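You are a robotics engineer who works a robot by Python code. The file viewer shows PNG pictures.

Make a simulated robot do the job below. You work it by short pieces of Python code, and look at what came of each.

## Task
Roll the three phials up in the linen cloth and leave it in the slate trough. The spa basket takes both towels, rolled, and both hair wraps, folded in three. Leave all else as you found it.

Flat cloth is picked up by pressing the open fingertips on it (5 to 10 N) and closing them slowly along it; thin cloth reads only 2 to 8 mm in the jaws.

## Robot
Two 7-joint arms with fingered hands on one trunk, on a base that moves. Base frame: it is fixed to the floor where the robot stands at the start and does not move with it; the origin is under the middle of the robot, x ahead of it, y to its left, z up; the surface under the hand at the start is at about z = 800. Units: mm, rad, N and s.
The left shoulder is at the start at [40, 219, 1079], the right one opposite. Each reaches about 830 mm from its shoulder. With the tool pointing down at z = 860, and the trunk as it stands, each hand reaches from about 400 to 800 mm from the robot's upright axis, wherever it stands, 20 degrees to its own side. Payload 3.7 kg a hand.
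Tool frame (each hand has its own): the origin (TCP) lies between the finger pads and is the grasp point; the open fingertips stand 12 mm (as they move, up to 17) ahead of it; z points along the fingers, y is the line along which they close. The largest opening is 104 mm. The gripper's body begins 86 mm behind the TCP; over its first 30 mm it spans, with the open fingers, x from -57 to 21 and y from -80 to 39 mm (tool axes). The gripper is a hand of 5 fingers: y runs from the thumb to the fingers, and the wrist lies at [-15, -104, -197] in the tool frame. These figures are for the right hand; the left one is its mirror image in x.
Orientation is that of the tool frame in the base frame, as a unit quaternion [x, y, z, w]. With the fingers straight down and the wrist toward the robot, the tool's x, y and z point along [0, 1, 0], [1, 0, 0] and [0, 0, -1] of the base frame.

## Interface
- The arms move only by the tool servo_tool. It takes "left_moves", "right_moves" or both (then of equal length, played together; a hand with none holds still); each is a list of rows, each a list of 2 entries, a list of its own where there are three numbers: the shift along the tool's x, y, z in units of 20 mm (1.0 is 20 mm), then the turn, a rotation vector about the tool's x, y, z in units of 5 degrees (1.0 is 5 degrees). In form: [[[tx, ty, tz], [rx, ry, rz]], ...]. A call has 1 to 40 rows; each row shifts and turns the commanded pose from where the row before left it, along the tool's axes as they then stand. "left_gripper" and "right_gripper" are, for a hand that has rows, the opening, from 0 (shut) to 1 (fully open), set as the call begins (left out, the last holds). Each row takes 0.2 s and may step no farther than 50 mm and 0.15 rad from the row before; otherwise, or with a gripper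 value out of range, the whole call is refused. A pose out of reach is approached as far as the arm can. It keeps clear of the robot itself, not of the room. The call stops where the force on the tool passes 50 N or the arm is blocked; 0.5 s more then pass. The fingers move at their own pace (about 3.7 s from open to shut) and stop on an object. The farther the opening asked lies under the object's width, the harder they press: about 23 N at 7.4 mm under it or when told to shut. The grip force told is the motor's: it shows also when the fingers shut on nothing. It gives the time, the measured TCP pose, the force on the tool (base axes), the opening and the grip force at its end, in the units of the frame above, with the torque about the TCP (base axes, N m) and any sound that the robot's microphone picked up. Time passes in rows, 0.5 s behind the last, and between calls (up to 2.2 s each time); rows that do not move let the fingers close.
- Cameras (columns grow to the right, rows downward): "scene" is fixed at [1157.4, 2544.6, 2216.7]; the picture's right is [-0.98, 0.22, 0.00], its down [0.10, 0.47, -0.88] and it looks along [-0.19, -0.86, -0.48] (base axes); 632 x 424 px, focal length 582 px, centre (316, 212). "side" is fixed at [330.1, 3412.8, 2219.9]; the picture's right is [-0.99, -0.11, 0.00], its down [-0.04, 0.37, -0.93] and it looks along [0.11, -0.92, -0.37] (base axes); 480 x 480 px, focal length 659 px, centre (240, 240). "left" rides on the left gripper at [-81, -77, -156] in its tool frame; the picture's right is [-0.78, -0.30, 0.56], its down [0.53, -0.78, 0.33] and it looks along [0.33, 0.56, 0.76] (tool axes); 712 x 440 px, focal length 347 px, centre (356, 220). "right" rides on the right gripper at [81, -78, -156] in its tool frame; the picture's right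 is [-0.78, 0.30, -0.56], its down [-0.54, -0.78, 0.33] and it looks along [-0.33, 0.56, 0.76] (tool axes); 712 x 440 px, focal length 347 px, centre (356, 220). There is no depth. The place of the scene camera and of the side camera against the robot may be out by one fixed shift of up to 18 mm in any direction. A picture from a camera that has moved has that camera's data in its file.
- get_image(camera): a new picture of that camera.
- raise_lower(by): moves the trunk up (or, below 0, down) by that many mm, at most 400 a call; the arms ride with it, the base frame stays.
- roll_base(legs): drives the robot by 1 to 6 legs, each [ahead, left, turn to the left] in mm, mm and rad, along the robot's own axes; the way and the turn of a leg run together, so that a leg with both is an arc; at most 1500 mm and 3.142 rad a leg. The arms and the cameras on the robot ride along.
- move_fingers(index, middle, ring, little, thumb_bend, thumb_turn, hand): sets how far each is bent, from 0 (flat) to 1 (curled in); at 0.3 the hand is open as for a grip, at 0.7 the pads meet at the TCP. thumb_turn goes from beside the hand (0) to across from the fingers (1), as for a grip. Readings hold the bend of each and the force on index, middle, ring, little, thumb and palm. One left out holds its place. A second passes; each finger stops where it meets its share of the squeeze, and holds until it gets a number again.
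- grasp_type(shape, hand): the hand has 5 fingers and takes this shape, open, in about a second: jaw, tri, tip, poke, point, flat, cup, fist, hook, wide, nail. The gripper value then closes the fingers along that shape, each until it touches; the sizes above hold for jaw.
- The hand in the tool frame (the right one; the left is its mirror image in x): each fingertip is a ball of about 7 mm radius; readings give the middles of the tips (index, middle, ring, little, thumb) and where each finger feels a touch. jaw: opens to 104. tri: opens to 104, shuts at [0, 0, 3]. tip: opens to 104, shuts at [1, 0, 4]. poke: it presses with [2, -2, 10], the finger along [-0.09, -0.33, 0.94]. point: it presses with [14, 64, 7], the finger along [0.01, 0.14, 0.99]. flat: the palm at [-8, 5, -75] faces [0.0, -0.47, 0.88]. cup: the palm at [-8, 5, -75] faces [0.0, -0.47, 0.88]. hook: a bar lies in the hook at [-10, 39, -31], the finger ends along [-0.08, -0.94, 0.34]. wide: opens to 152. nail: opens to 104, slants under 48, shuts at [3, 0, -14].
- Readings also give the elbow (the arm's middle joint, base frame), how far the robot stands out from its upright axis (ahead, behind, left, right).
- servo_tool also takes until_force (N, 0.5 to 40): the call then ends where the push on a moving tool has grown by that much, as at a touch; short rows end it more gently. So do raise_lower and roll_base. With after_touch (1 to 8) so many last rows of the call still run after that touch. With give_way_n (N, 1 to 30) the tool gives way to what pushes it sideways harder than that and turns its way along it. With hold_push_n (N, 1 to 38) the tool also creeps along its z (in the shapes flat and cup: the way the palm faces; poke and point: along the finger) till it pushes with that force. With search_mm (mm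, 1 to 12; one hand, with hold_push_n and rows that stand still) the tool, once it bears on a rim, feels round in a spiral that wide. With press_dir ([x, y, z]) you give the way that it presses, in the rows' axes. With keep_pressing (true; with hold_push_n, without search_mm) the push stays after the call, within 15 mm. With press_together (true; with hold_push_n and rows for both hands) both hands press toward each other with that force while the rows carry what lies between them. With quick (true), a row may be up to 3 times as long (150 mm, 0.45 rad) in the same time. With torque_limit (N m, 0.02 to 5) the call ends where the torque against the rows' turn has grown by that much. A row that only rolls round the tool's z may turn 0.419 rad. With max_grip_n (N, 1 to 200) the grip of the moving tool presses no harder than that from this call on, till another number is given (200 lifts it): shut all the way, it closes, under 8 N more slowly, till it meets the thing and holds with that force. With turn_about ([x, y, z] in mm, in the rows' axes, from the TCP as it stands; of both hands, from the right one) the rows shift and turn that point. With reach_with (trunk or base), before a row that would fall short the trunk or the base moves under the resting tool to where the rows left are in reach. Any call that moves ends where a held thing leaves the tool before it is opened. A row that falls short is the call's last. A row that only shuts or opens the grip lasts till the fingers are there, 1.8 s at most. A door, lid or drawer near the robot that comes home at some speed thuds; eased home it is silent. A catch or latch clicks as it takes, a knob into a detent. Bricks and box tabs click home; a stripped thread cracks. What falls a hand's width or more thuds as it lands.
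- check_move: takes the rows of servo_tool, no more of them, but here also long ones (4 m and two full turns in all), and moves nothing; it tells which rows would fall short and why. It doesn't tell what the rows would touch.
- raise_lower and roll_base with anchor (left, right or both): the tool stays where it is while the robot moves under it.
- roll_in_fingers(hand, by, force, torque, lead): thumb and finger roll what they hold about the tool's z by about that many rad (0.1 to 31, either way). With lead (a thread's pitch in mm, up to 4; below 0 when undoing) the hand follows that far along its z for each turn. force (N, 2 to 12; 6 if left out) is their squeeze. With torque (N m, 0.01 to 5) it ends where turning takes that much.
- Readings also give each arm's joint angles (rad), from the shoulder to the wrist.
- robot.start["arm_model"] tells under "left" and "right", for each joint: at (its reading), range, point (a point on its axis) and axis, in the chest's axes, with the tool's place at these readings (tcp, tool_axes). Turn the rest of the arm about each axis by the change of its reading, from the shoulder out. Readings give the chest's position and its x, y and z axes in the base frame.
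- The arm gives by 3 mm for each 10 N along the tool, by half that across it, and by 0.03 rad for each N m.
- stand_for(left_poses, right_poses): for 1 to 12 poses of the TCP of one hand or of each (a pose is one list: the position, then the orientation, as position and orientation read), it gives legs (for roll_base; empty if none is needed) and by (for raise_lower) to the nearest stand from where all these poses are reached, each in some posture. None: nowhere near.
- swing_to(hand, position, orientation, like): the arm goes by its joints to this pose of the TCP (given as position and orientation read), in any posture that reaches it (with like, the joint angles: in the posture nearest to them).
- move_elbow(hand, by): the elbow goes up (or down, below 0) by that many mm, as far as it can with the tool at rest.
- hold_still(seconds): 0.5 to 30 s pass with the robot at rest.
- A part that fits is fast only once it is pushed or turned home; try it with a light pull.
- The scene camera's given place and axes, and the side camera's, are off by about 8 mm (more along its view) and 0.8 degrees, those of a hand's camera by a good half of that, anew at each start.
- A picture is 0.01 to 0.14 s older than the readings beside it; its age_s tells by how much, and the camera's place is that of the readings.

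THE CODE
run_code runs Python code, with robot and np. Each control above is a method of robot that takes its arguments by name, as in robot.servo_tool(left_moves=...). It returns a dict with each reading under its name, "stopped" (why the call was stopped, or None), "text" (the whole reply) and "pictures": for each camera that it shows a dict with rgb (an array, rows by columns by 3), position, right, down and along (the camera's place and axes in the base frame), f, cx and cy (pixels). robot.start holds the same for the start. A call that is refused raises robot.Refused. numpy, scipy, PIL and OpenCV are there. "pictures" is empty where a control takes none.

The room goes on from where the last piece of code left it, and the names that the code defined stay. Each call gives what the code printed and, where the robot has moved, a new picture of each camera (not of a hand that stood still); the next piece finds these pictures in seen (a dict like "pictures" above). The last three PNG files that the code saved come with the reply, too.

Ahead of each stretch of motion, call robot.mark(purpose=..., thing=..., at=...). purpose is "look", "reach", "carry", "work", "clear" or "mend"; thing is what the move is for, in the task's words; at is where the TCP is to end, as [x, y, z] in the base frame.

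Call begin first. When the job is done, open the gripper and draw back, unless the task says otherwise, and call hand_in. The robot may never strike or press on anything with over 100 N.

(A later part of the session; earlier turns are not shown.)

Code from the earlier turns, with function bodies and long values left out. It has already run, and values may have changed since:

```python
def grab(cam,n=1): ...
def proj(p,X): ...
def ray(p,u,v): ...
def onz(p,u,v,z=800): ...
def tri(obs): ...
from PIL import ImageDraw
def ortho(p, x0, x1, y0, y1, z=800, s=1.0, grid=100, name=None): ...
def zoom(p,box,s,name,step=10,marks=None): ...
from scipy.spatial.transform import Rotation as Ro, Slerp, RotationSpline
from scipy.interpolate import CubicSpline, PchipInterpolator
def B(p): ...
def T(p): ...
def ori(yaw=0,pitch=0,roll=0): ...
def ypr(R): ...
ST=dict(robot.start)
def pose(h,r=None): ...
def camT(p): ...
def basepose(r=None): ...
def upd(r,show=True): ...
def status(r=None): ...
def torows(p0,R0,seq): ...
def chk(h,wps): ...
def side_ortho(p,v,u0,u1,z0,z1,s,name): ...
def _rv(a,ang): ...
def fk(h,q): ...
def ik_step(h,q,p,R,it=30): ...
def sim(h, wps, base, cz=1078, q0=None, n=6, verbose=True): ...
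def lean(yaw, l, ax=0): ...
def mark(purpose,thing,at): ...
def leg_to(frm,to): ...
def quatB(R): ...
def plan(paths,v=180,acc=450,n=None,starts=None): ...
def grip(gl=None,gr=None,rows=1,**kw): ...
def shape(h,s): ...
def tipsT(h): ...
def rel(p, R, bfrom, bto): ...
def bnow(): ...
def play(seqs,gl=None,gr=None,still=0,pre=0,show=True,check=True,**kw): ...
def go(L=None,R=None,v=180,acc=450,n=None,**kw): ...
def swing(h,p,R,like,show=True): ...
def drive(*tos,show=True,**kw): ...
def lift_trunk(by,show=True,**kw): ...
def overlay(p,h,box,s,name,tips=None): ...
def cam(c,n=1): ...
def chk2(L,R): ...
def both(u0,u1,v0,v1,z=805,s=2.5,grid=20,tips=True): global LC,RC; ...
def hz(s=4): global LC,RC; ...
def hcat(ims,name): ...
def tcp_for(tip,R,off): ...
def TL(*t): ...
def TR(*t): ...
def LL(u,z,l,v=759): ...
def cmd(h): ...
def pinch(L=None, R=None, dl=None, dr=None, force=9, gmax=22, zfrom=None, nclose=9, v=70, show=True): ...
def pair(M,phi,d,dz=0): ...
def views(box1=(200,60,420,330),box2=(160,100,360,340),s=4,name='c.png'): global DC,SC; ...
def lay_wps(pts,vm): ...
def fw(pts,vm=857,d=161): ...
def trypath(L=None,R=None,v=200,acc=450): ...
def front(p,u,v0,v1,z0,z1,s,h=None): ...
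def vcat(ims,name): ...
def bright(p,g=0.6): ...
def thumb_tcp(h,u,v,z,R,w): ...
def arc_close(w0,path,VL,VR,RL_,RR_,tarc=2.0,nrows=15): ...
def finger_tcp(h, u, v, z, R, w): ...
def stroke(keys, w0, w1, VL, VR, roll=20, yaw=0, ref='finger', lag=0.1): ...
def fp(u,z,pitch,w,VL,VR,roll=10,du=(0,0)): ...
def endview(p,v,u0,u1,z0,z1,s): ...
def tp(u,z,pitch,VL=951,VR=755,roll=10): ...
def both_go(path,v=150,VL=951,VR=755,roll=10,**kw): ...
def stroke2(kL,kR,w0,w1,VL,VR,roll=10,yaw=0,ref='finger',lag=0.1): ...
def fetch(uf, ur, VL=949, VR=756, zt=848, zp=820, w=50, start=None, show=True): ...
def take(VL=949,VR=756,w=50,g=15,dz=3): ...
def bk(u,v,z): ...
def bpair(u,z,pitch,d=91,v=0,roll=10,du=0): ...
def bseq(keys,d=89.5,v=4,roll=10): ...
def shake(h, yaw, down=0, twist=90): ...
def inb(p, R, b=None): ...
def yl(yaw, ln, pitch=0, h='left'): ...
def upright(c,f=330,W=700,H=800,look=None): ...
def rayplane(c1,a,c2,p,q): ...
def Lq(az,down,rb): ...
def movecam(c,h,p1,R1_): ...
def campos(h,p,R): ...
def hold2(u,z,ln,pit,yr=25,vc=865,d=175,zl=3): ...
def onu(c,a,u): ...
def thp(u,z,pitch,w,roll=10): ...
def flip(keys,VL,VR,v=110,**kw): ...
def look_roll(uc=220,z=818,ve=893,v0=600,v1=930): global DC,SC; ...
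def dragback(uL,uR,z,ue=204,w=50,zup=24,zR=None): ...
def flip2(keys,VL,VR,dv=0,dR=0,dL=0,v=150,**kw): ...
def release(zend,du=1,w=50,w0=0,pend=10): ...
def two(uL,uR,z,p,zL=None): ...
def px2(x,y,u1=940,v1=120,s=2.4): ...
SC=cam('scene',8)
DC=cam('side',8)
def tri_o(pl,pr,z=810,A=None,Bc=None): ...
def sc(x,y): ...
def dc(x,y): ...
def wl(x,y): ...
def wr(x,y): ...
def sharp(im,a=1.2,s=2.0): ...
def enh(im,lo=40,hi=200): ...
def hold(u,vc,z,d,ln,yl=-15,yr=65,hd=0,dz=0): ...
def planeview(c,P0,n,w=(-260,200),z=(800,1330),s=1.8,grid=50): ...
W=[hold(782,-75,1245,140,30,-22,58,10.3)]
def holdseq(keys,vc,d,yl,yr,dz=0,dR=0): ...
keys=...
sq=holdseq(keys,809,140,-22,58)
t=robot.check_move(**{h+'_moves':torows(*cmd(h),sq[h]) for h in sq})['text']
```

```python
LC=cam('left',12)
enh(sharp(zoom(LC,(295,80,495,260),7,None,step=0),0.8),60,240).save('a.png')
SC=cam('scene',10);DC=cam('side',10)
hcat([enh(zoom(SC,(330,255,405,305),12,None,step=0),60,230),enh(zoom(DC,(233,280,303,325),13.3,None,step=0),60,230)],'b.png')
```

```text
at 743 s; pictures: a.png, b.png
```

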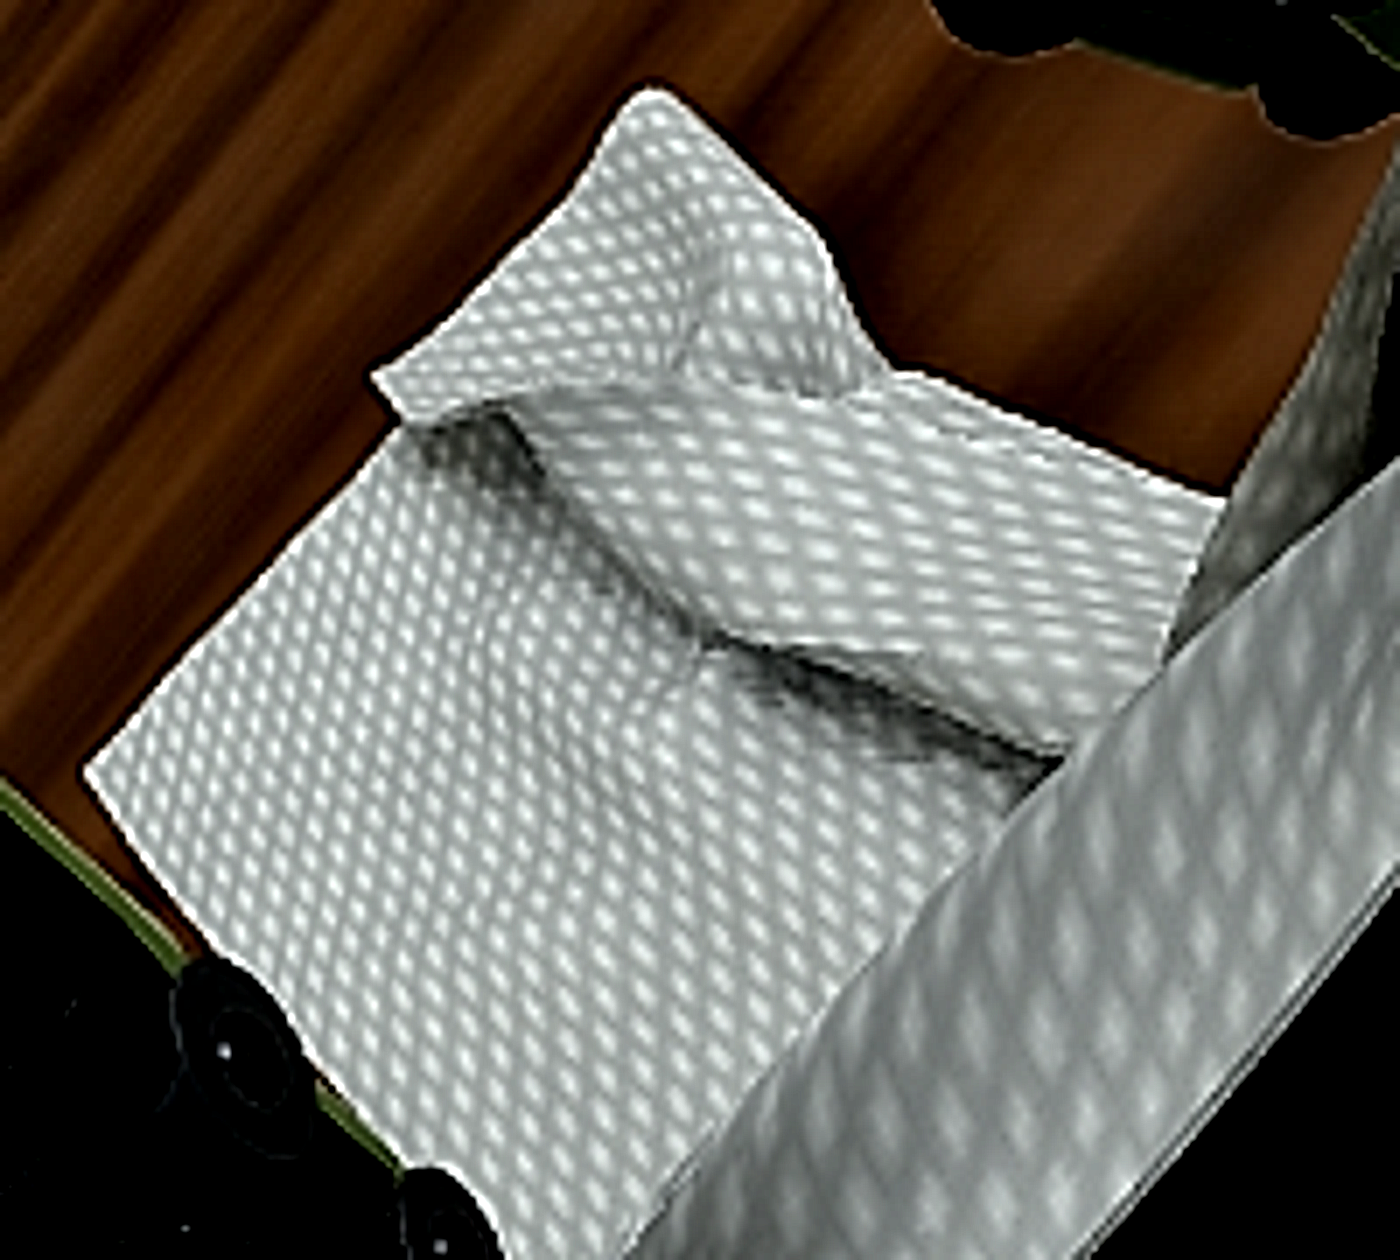

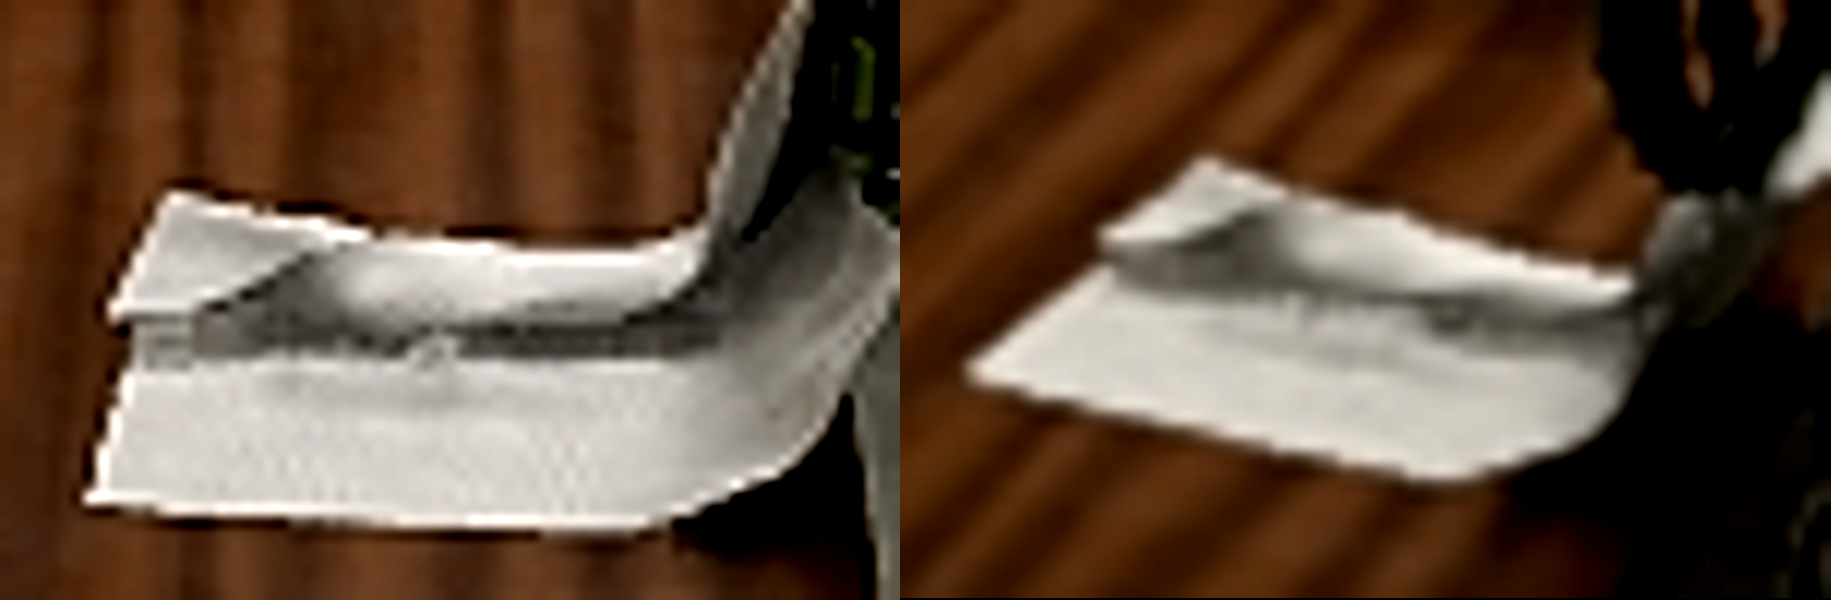

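```python
mark('mend','white hair wrap',(415,800,860))
keys=[(0,179,939,3),(0.4,188,908,0),(0.8,215,872,-4),(1.2,240,848,-6)]
r=play(holdseq(keys,807,139,-24,58),show=False)
RLf=lean(-75,8,0); RRf=lean(75,8,0)
a,b=hold(243,807,856,146,-5,-26,58)
a2,b2=hold(262,803,905,160,0,-40,62)
Lw=[a,a2,(np.array([350,872,915.]),lean(-62,5,0)),(np.array([412,864,868.]),RLf)]
Rw=[b,b2,(np.array([345,732,915.]),lean(70,5,0)),(np.array([404,742,868.]),RRf)]
print(trypath(Lw+[(np.array([418,860,812.]),RLf)],Rw+[(np.array([408,745,812.]),RRf)]))
r=go(L=Lw,R=Rw,v=170,gl=28/104,gr=28/104,pre=2)
both(300,480,660,920,z=806,s=4,grid=20)
```

```text
N=11 every row is in reach
t=748.9 stopped: None | base u,v,deg -220 819 -0.8 chest z 1168
  L [411.7 863.5 870.4] ypr [-75.4   2.7   8.2] F [ 0.8 -0.7 -0.4] w 28.4 gf 0.1 ff [0.0, 0.0, 0.0, 0.0, 0.1, 0.0] elb [ 102. 1090. 1028.]
  R [404.5 744.7 866.5] ypr [75.6  1.8 -7.1] F [0.6 0.2 0.6] w 28.7 gf 0.1 ff [0.0, 0.1, 0.0, 0.0, 0.0, 0.0] elb [  95.  528. 1030.]
   > left joints allow a turn about the tool's z of: [0.349, -2.618]
   > right joints allow a turn about the tool's z of: [2.793, -0.349]
at 749 s; pictures: scene, right, left, side, a.png, b.png
```

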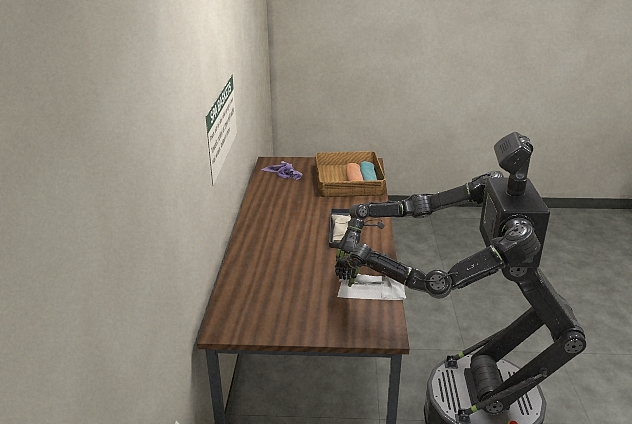

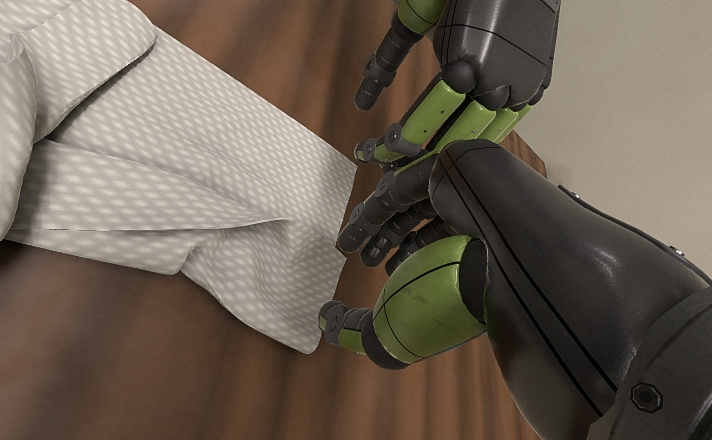

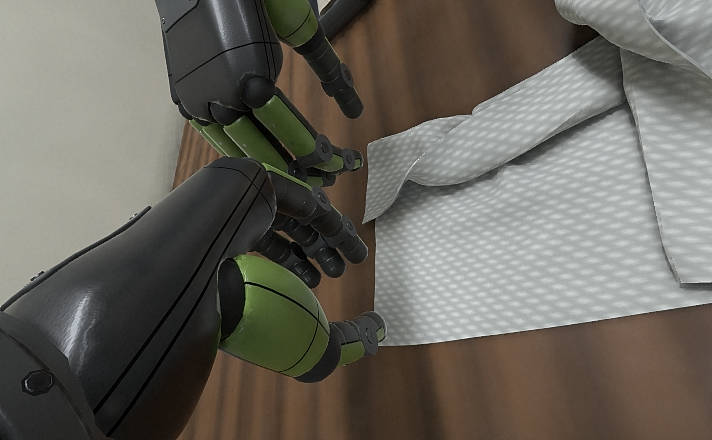

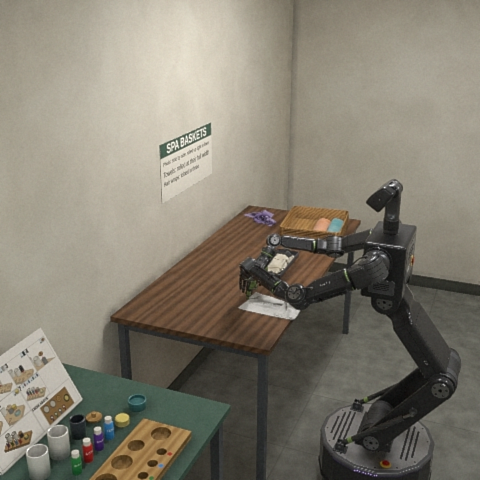

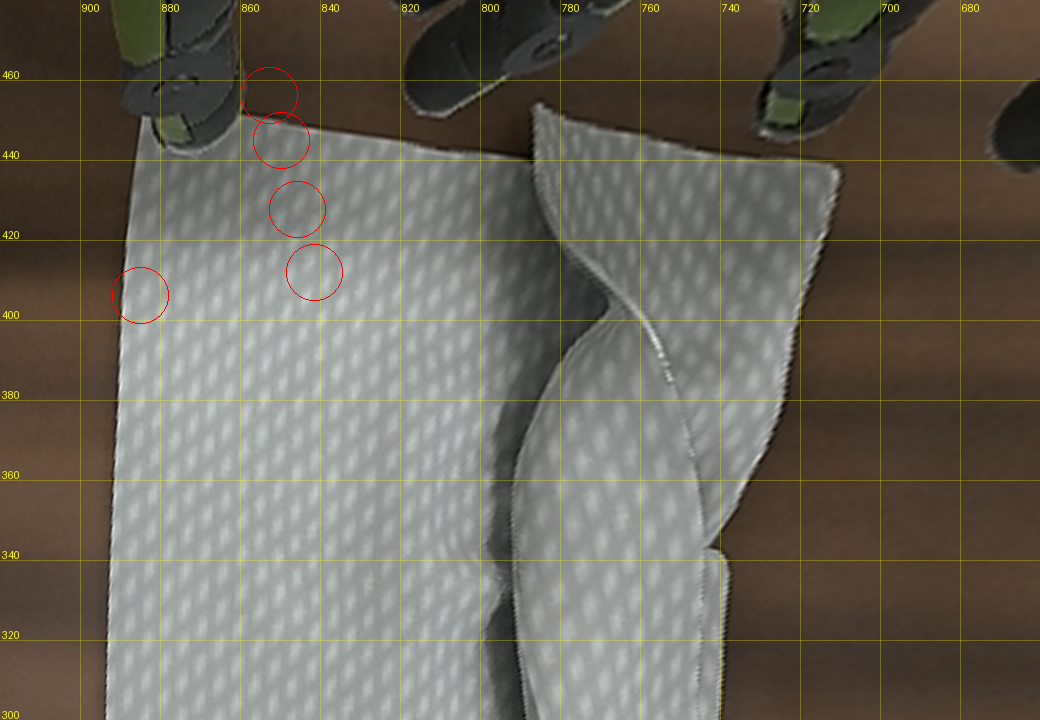

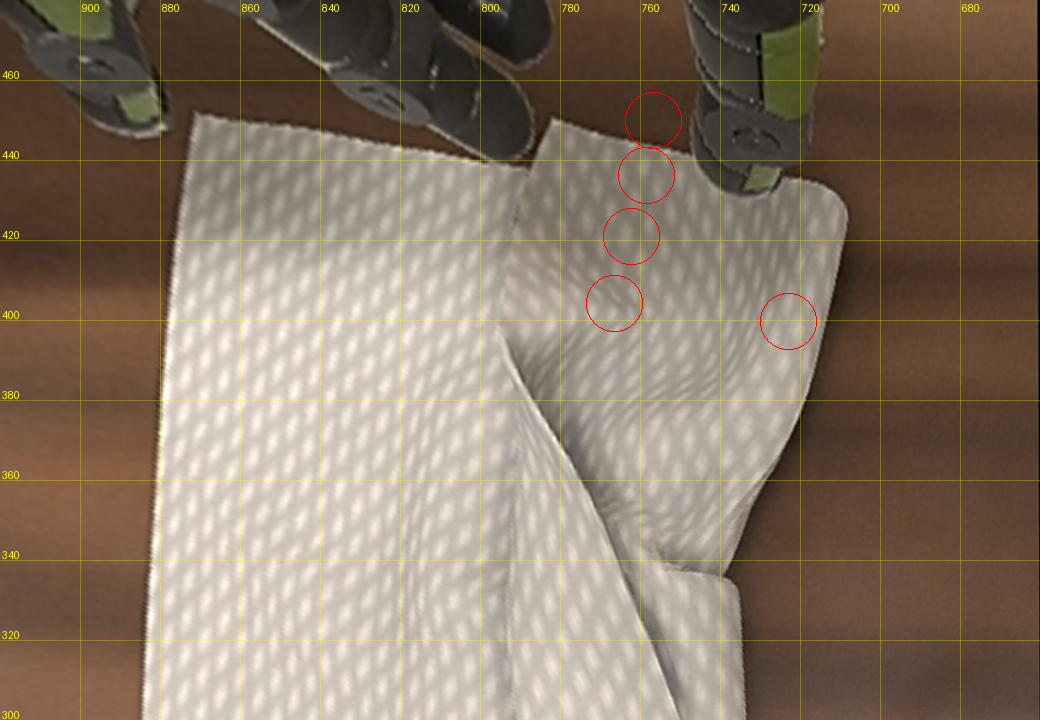

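```python
RRs=Ro.from_rotvec(np.radians(-9)*np.array([0,1,0])).as_matrix()@ori(84,-7,0)
pR=np.array([416,771,818.5])
Lw=[(np.array([414,885,880.]),RLf),(np.array([416,893,882.]),RLf)]
Rw=[(pR+[-3,-3,30],RRs),(pR,RRs)]
print(trypath(Lw,Rw))
r=go(L=Lw,R=Rw,v=90,gr=35/104)
print(tipsT('right').round())
RC=cam('right',3); zoom(RC,(180,150,440,370),4,'a.png',step=0)
LC=cam('left',3); zoom(LC,(280,80,540,300),4,'b.png',step=0)
```

```text
N=5 every row is in reach
t=751.5 stopped: None | base u,v,deg -220 819 -0.8 chest z 1168
  L [416.1 892.2 881.9] ypr [-75.4   2.7   8.2] F [ 0.6 -0.7 -0.5] w 28.4 gf 0.1 ff [0.0, 0.1, 0.0, 0.0, 0.1, 0.1] elb [ 100. 1105. 1033.]
  R [414.5 770.3 818.4] ypr [83.7 -6.5 -8.5] F [0.6 0.2 0.4] w 34.0 gf 0.0 ff [0.0, 0.0, 0.0, 0.0, 0.0, 0.0] elb [ 111.  593. 1050.]
   > left joints allow a turn about the tool's z of: [0.349, -2.793]
   > right joints allow a turn about the tool's z of: [2.443, 0.0]
[[412. 794. 812.]
 [429. 792. 814.]
 [445. 792. 819.]
 [458. 794. 833.]
 [412. 746. 818.]]
at 751 s; pictures: scene, right, left, side, a.png, b.png
```

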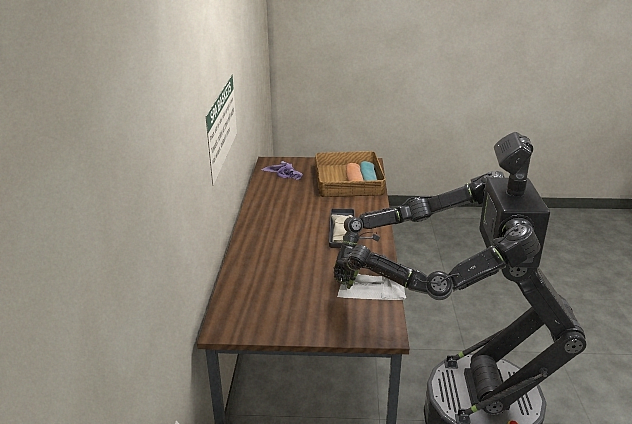

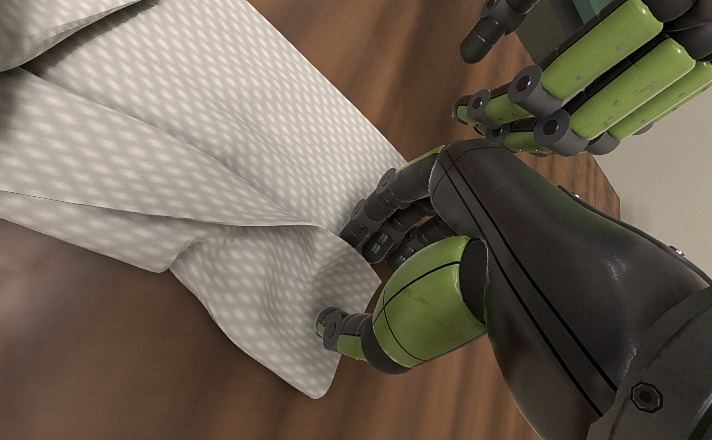

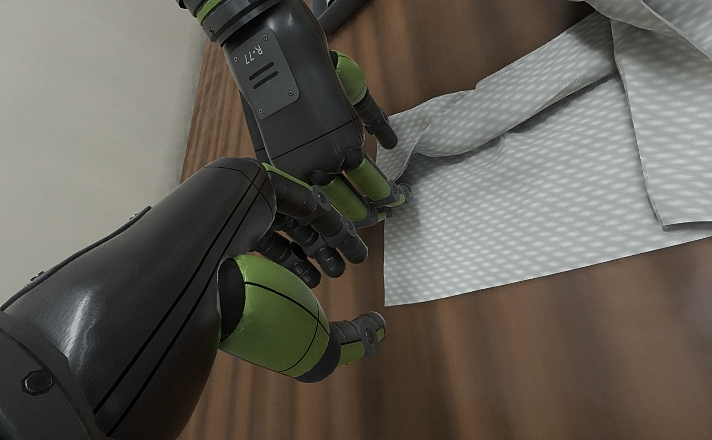

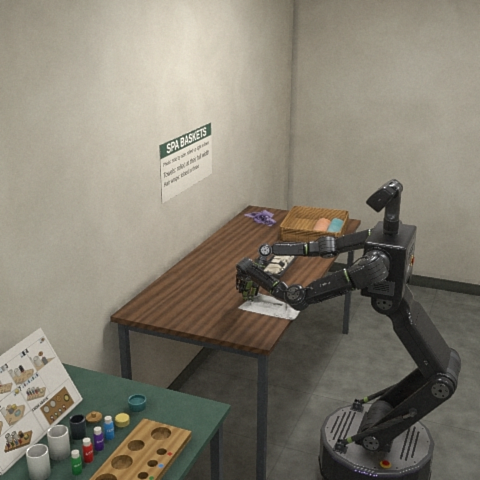

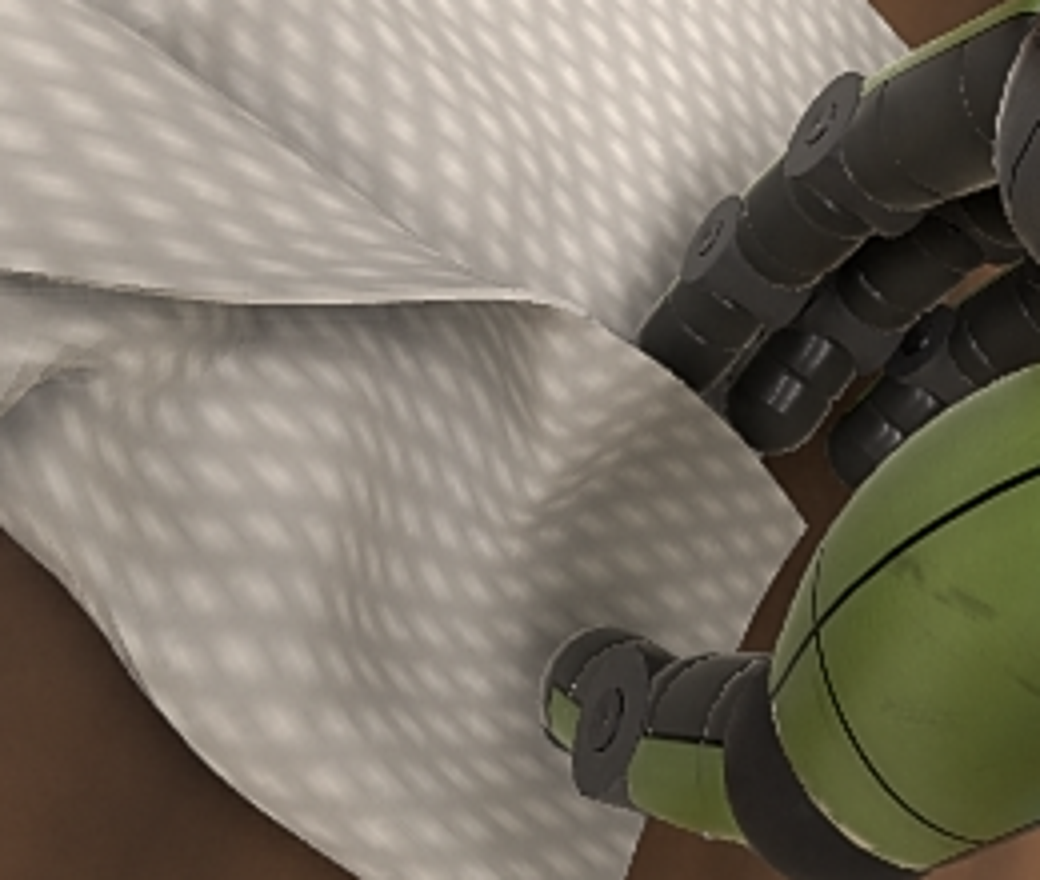

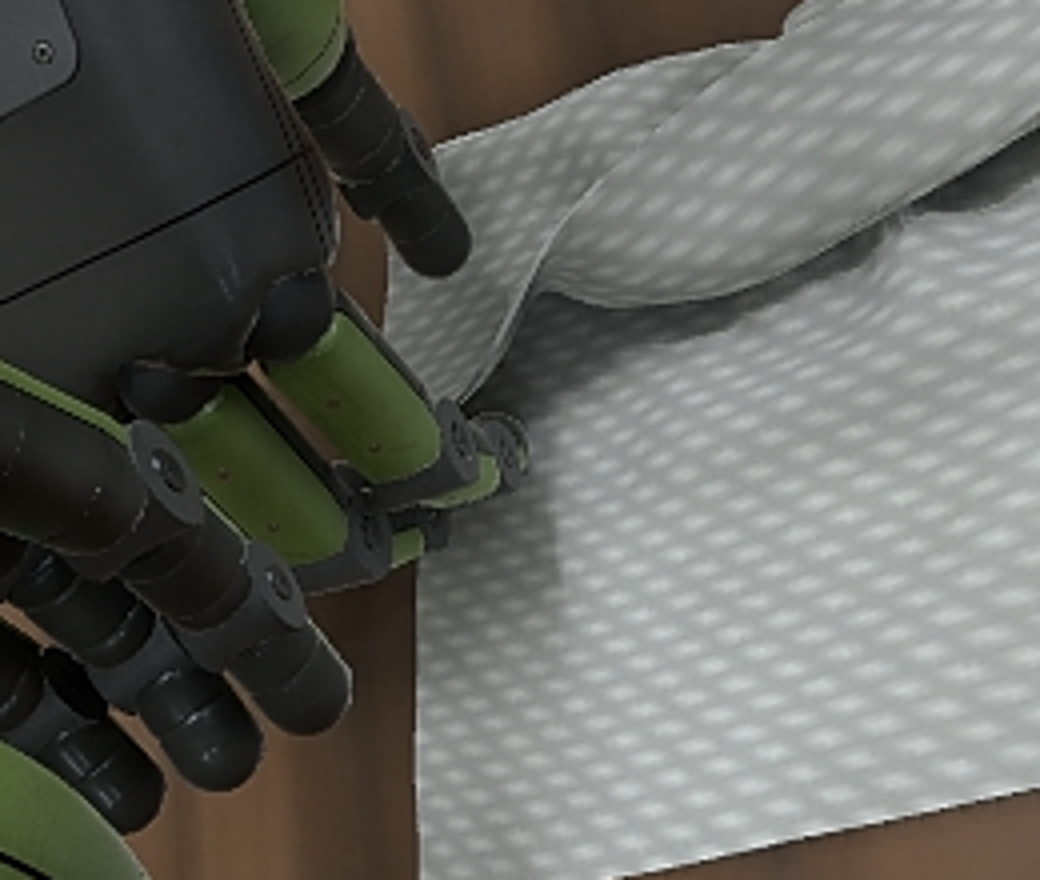

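```python
p0,R0_=cmd('right')
r=play({'right':[(p0+np.array([-2,-7,0])*s,R0_) for s in(.25,.5,.75,1)]},gr=0,still=4,max_grip_n=22)
print(ST['right_fingertips'])
RC=cam('right',3); zoom(RC,(180,150,440,370),4,'a.png',step=0)
LC=cam('left',3); zoom(LC,(280,80,540,300),4,'b.png',step=0)
```

```text
t=753.6 stopped: None | base u,v,deg -220 819 -0.8 chest z 1168
  L [416.2 892.3 881.7] ypr [-75.4   2.8   8.2] F [ 0.6 -0.8 -0.4] w 28.4 gf 0.1 ff [0.1, 0.0, 0.0, 0.0, 0.1, 0.1] elb [ 100. 1105. 1033.]
  R [413.2 763.5 818.6] ypr [83.8 -6.5 -8.5] F [0.2 0.4 0.5] w 0.0 gf 22.4 ff [0.0, 0.0, 0.0, 0.0, 0.0, 0.1] elb [ 111.  585. 1046.]
   > right joints allow a turn about the tool's z of: [2.618, 0.0]
[[6.3, 6.2, 4.9], [-10.5, 1.0, 4.8], [-27.3, 0.6, -0.2], [-41.5, 1.3, -11.7], [1.4, -6.3, 4.7]]
at 758 s; pictures: scene, right, side, a.png, b.png
```

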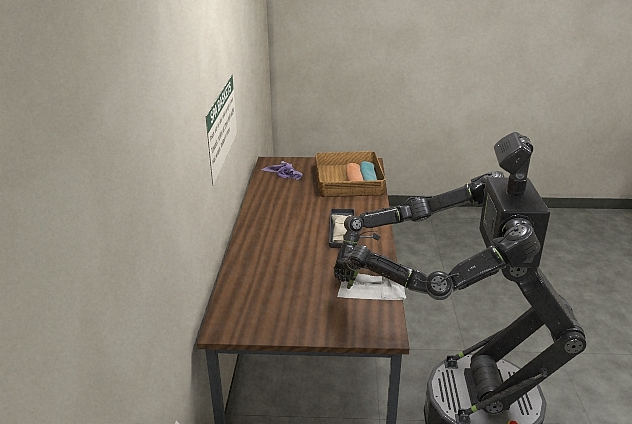

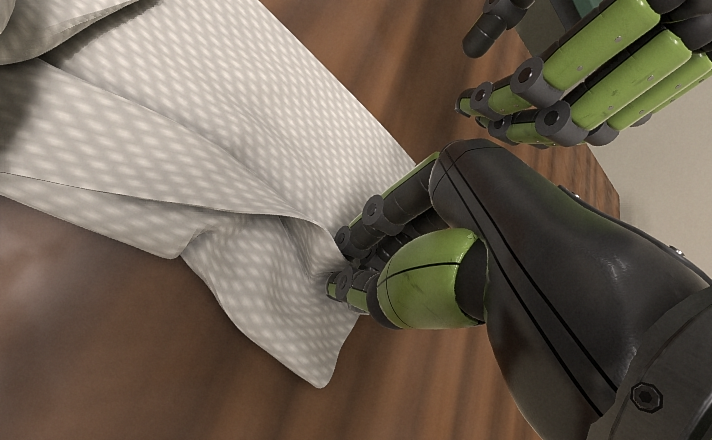

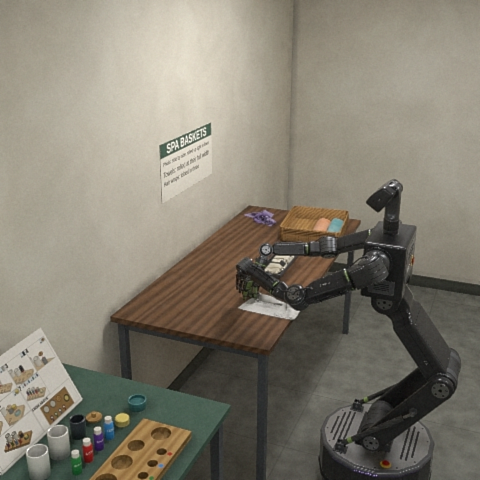

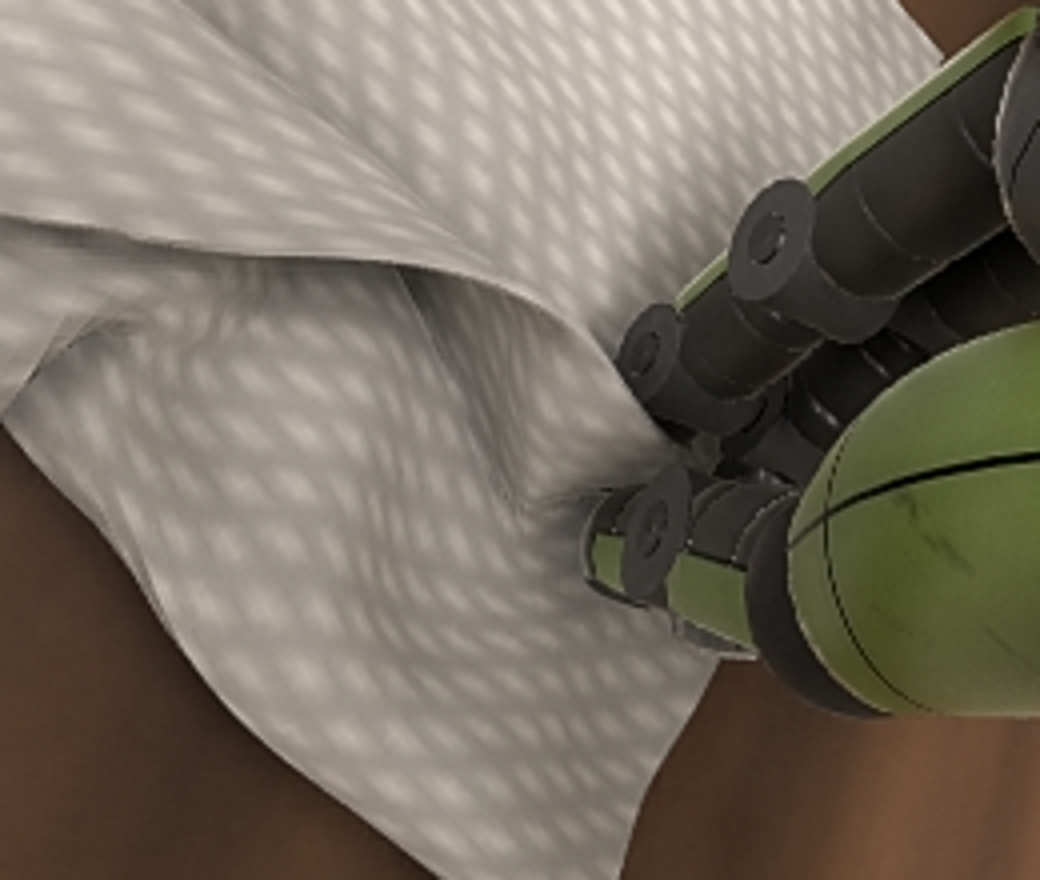

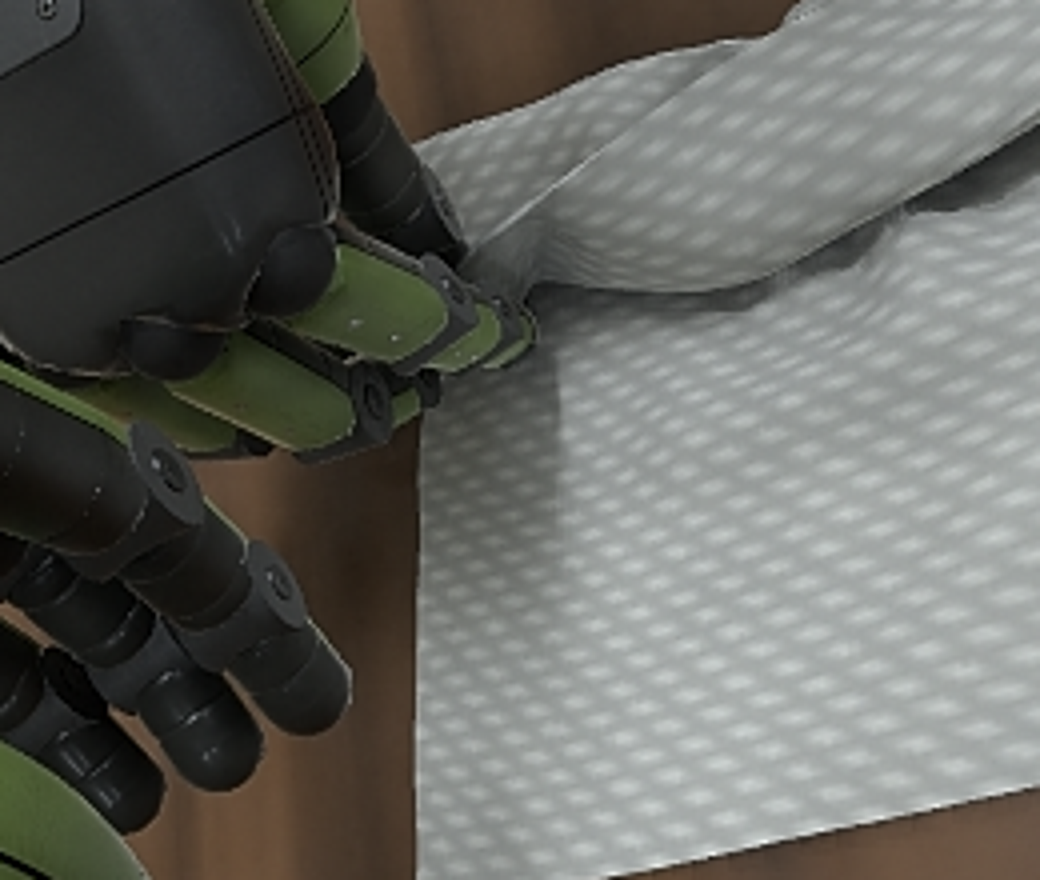

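```python
RR2=Ro.from_rotvec(np.radians(-9)*np.array([0,1,0])).as_matrix()@ori(78,4,0)
RLf=lean(-78,7,0)
r=go(L=[(np.array([419,884,872.]),RLf),(np.array([427,860,835.]),RLf)],R=[(np.array([415,748,845.]),RRs),(np.array([418,712,866.]),RR2)],v=110)
LC=cam('left',2); im=ortho(LC,380,480,800,920,804,6,grid=10); d=ImageDraw.Draw(im,'RGBA')
for t in tipsT('left'):
    x=(920-t[1])*6;y=(480-t[0])*6; d.ellipse([x-42,y-42,x+42,y+42],outline=(255,0,0,255))
im.save('a.png'); print(ST['right_fingertips'])
```

```text
t=764.1 stopped: None | base u,v,deg -220 819 -0.8 chest z 1168
  L [426.5 860.6 835.7] ypr [-78.4   2.    7.3] F [ 0.5 -0.8 -0.7] w 28.4 gf 0.0 ff [0.0, 0.0, 0.0, 0.0, 0.1, 0.0] elb [ 111. 1057. 1038.]
  R [418.4 713.  866.1] ypr [79.4  5.4 -8.2] F [0.5 0.2 0.5] w 0.0 gf 21.7 ff [0.0, 0.0, 0.0, 0.0, 0.0, 0.0] elb [  95.  523. 1034.]
   > left joints allow a turn about the tool's z of: [0.175, -2.618]
   > right joints allow a turn about the tool's z of: [2.967, -0.349]
[[10.0, 6.0, 4.7], [-10.4, 1.9, 5.0], [-27.3, 0.6, -0.2], [-41.5, 1.3, -11.7], [0.5, -5.3, 4.0]]
at 764 s; pictures: scene, right, left, side, a.png
```

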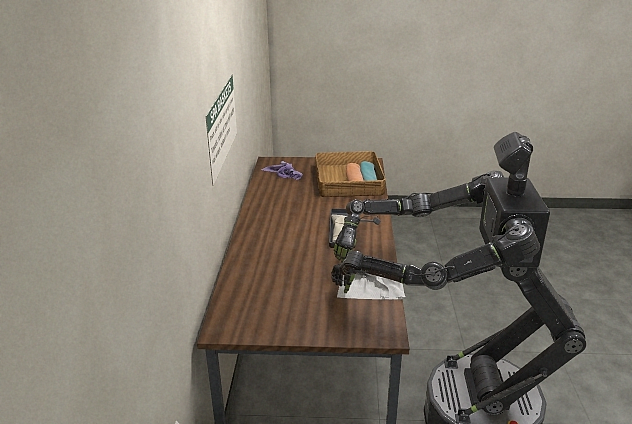

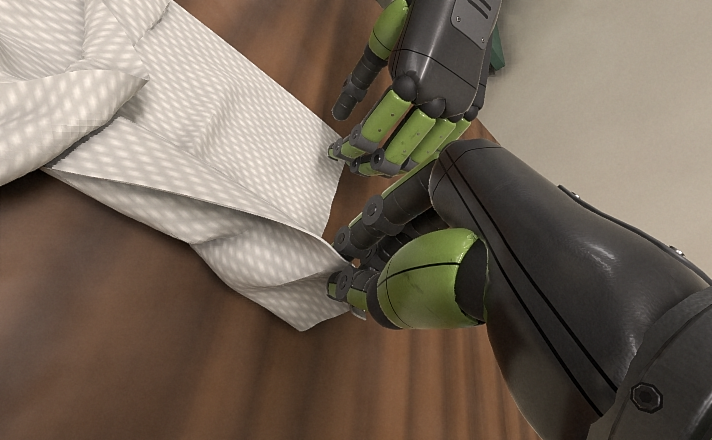

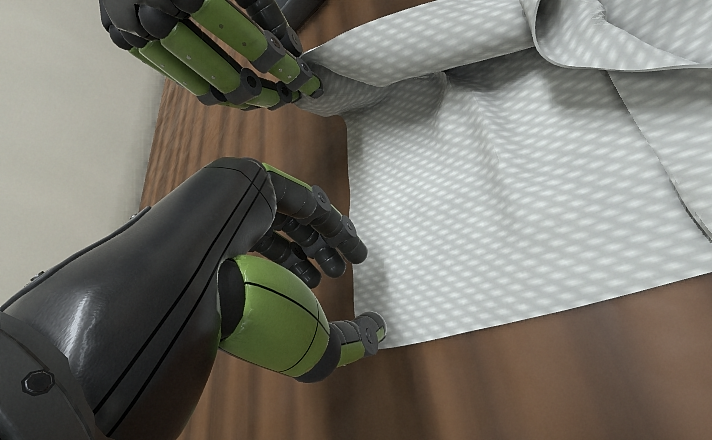

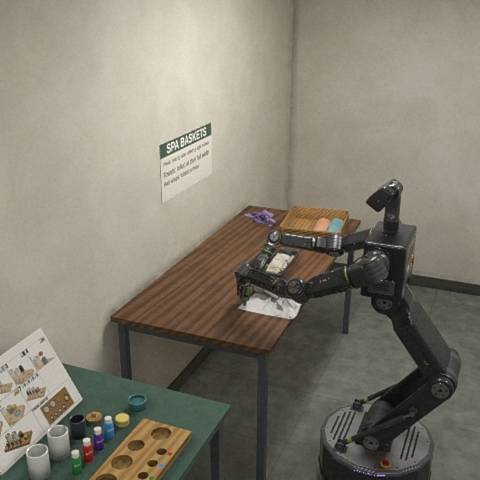

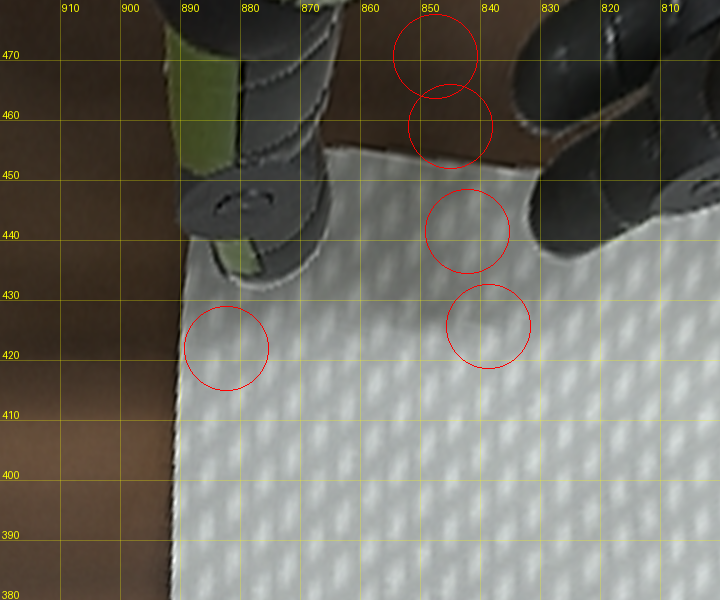

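```python
RLp=ori(-78,-1.5,6)
pinch(L=(np.array([429,857,815.]),RLp),force=9,gmax=22,nclose=8)
```

```text
t=766.3 stopped: None | base u,v,deg -220 819 -0.8 chest z 1168
  L [430.5 854.5 817.1] ypr [-78.5  -0.4   6.6] F [-1.2 -0.4  8.6] w 27.4 gf 0.1 ff [1.0, 0.1, 0.0, 0.1, 0.0, 0.0] elb [ 118. 1028. 1053.]
  R [417.8 713.  866.9] ypr [79.4  5.4 -8.2] F [0.7 0.2 0.4] w 0.0 gf 22.0 ff [0.1, 0.0, 0.0, 0.0, 0.0, 0.1] elb [  96.  524. 1035.]
   > left joints allow a turn about the tool's z of: [0.0, -2.269]
t=769.5 stopped: None | base u,v,deg -220 819 -0.8 chest z 1168
  L [431.9 854.2 817.7] ypr [-78.3  -0.5   6.8] F [ 2.8 -1.5  8.9] w 0.0 gf 22.2 ff [0.0, 0.0, 0.0, 0.0, 0.0, 0.0] elb [ 118. 1028. 1053.]
  R [418.1 712.7 866.7] ypr [79.4  5.4 -8.2] F [ 0.6 -0.   0.4] w 0.0 gf 22.2 ff [0.0, 0.1, 0.0, 0.0, 0.0, 0.0] elb [  96.  524. 1034.]
   > left joints allow a turn about the tool's z of: [0.0, -2.269]
left [[-8.1, 5.9, 4.2], [13.4, 1.2, 5.0], [27.5, 0.0, 0.5], [41.3, 2.2, -12.4], [-0.3, -7.3, 5.5]]
at 770 s; pictures: scene, left, side
```

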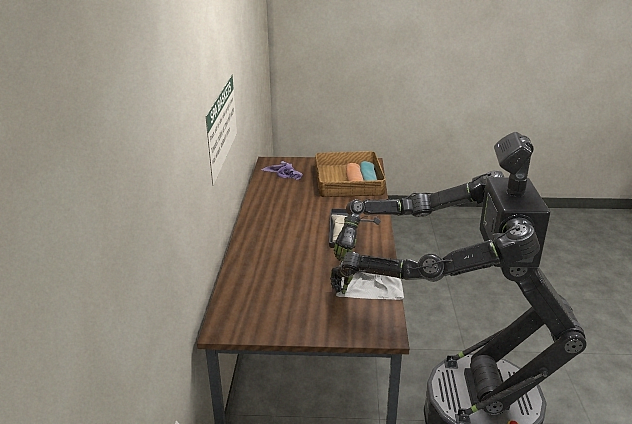

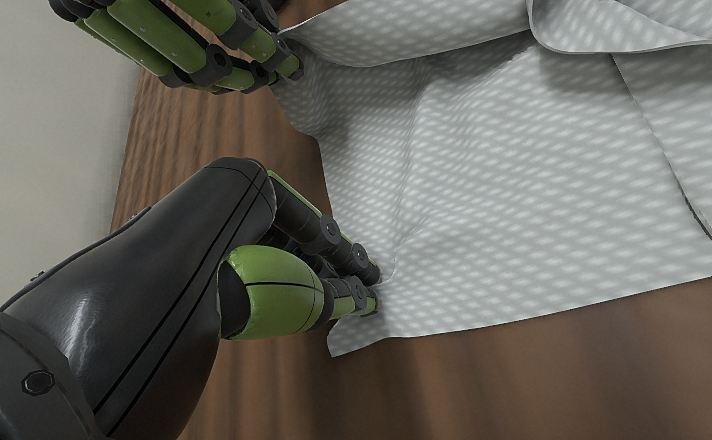

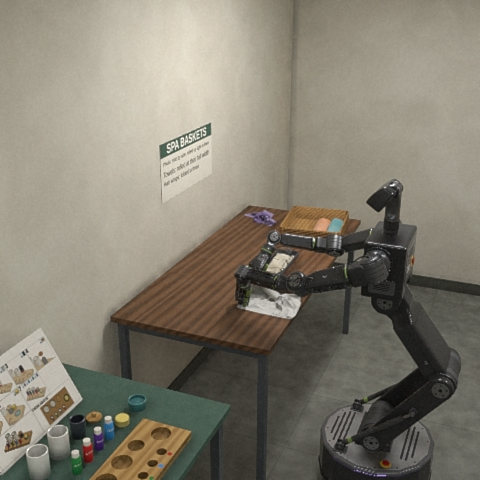

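```python
mark('mend','white hair wrap',(505,785,1235))
W=[hold(425,784,900,165,10,-76,76),hold(440,785,1020,190,18,-70,70),hold(505,785,1235,195,30,-60,60)]
print(trypath([w[0] for w in W],[w[1] for w in W]))
r=go(L=[w[0] for w in W],R=[w[1] for w in W],v=170,acc=280)
for h in('left','right'): print(ST[h+'_fingertips'])
LC=cam('left',2);RC=cam('right',2);P0=(pose('left')[0]+pose('right')[0])/2
hcat([planeview(c,P0,np.array([1.,0,0]),w=(-200,200),z=(800,1290)) for c in(LC,RC)],'a.png')
views((250,140,420,330),(190,170,350,340),4.5)
```

```text
N=14 every row is in reach
t=774.2 stopped: None | base u,v,deg -220 819 -0.8 chest z 1168
  L [ 499.6  886.4 1231.4] ypr [-64.   14.7  27. ] F [ 0.8 -0.7 -0.3] w 0.0 gf 2.9 ff [0.0, 0.0, 0.0, 0.0, 0.1, 0.0] elb [ 135. 1066. 1215.]
  R [ 509.9  690.4 1234.4] ypr [ 64.4  13.7 -26.4] F [0.8 0.1 0.1] w 0.0 gf 21.8 ff [0.0, 0.0, 0.1, 0.0, 0.1, 0.0] elb [ 124.  558. 1241.]
   > left joints allow a turn about the tool's z of: [0.175, -2.094]
   > right joints allow a turn about the tool's z of: [2.094, 0.0]
[[-8.6, 5.7, 5.1], [12.3, 3.2, 4.4], [28.5, 3.9, 0.3], [42.0, 6.7, -12.0], [2.1, -0.7, -1.0]]
[[10.0, 6.0, 4.7], [-10.4, 1.6, 4.2], [-27.3, 0.6, -0.2], [-41.5, 1.3, -11.7], [0.5, -5.3, 4.0]]
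at 781 s; pictures: scene, right, left, side, a.png, c.png
```

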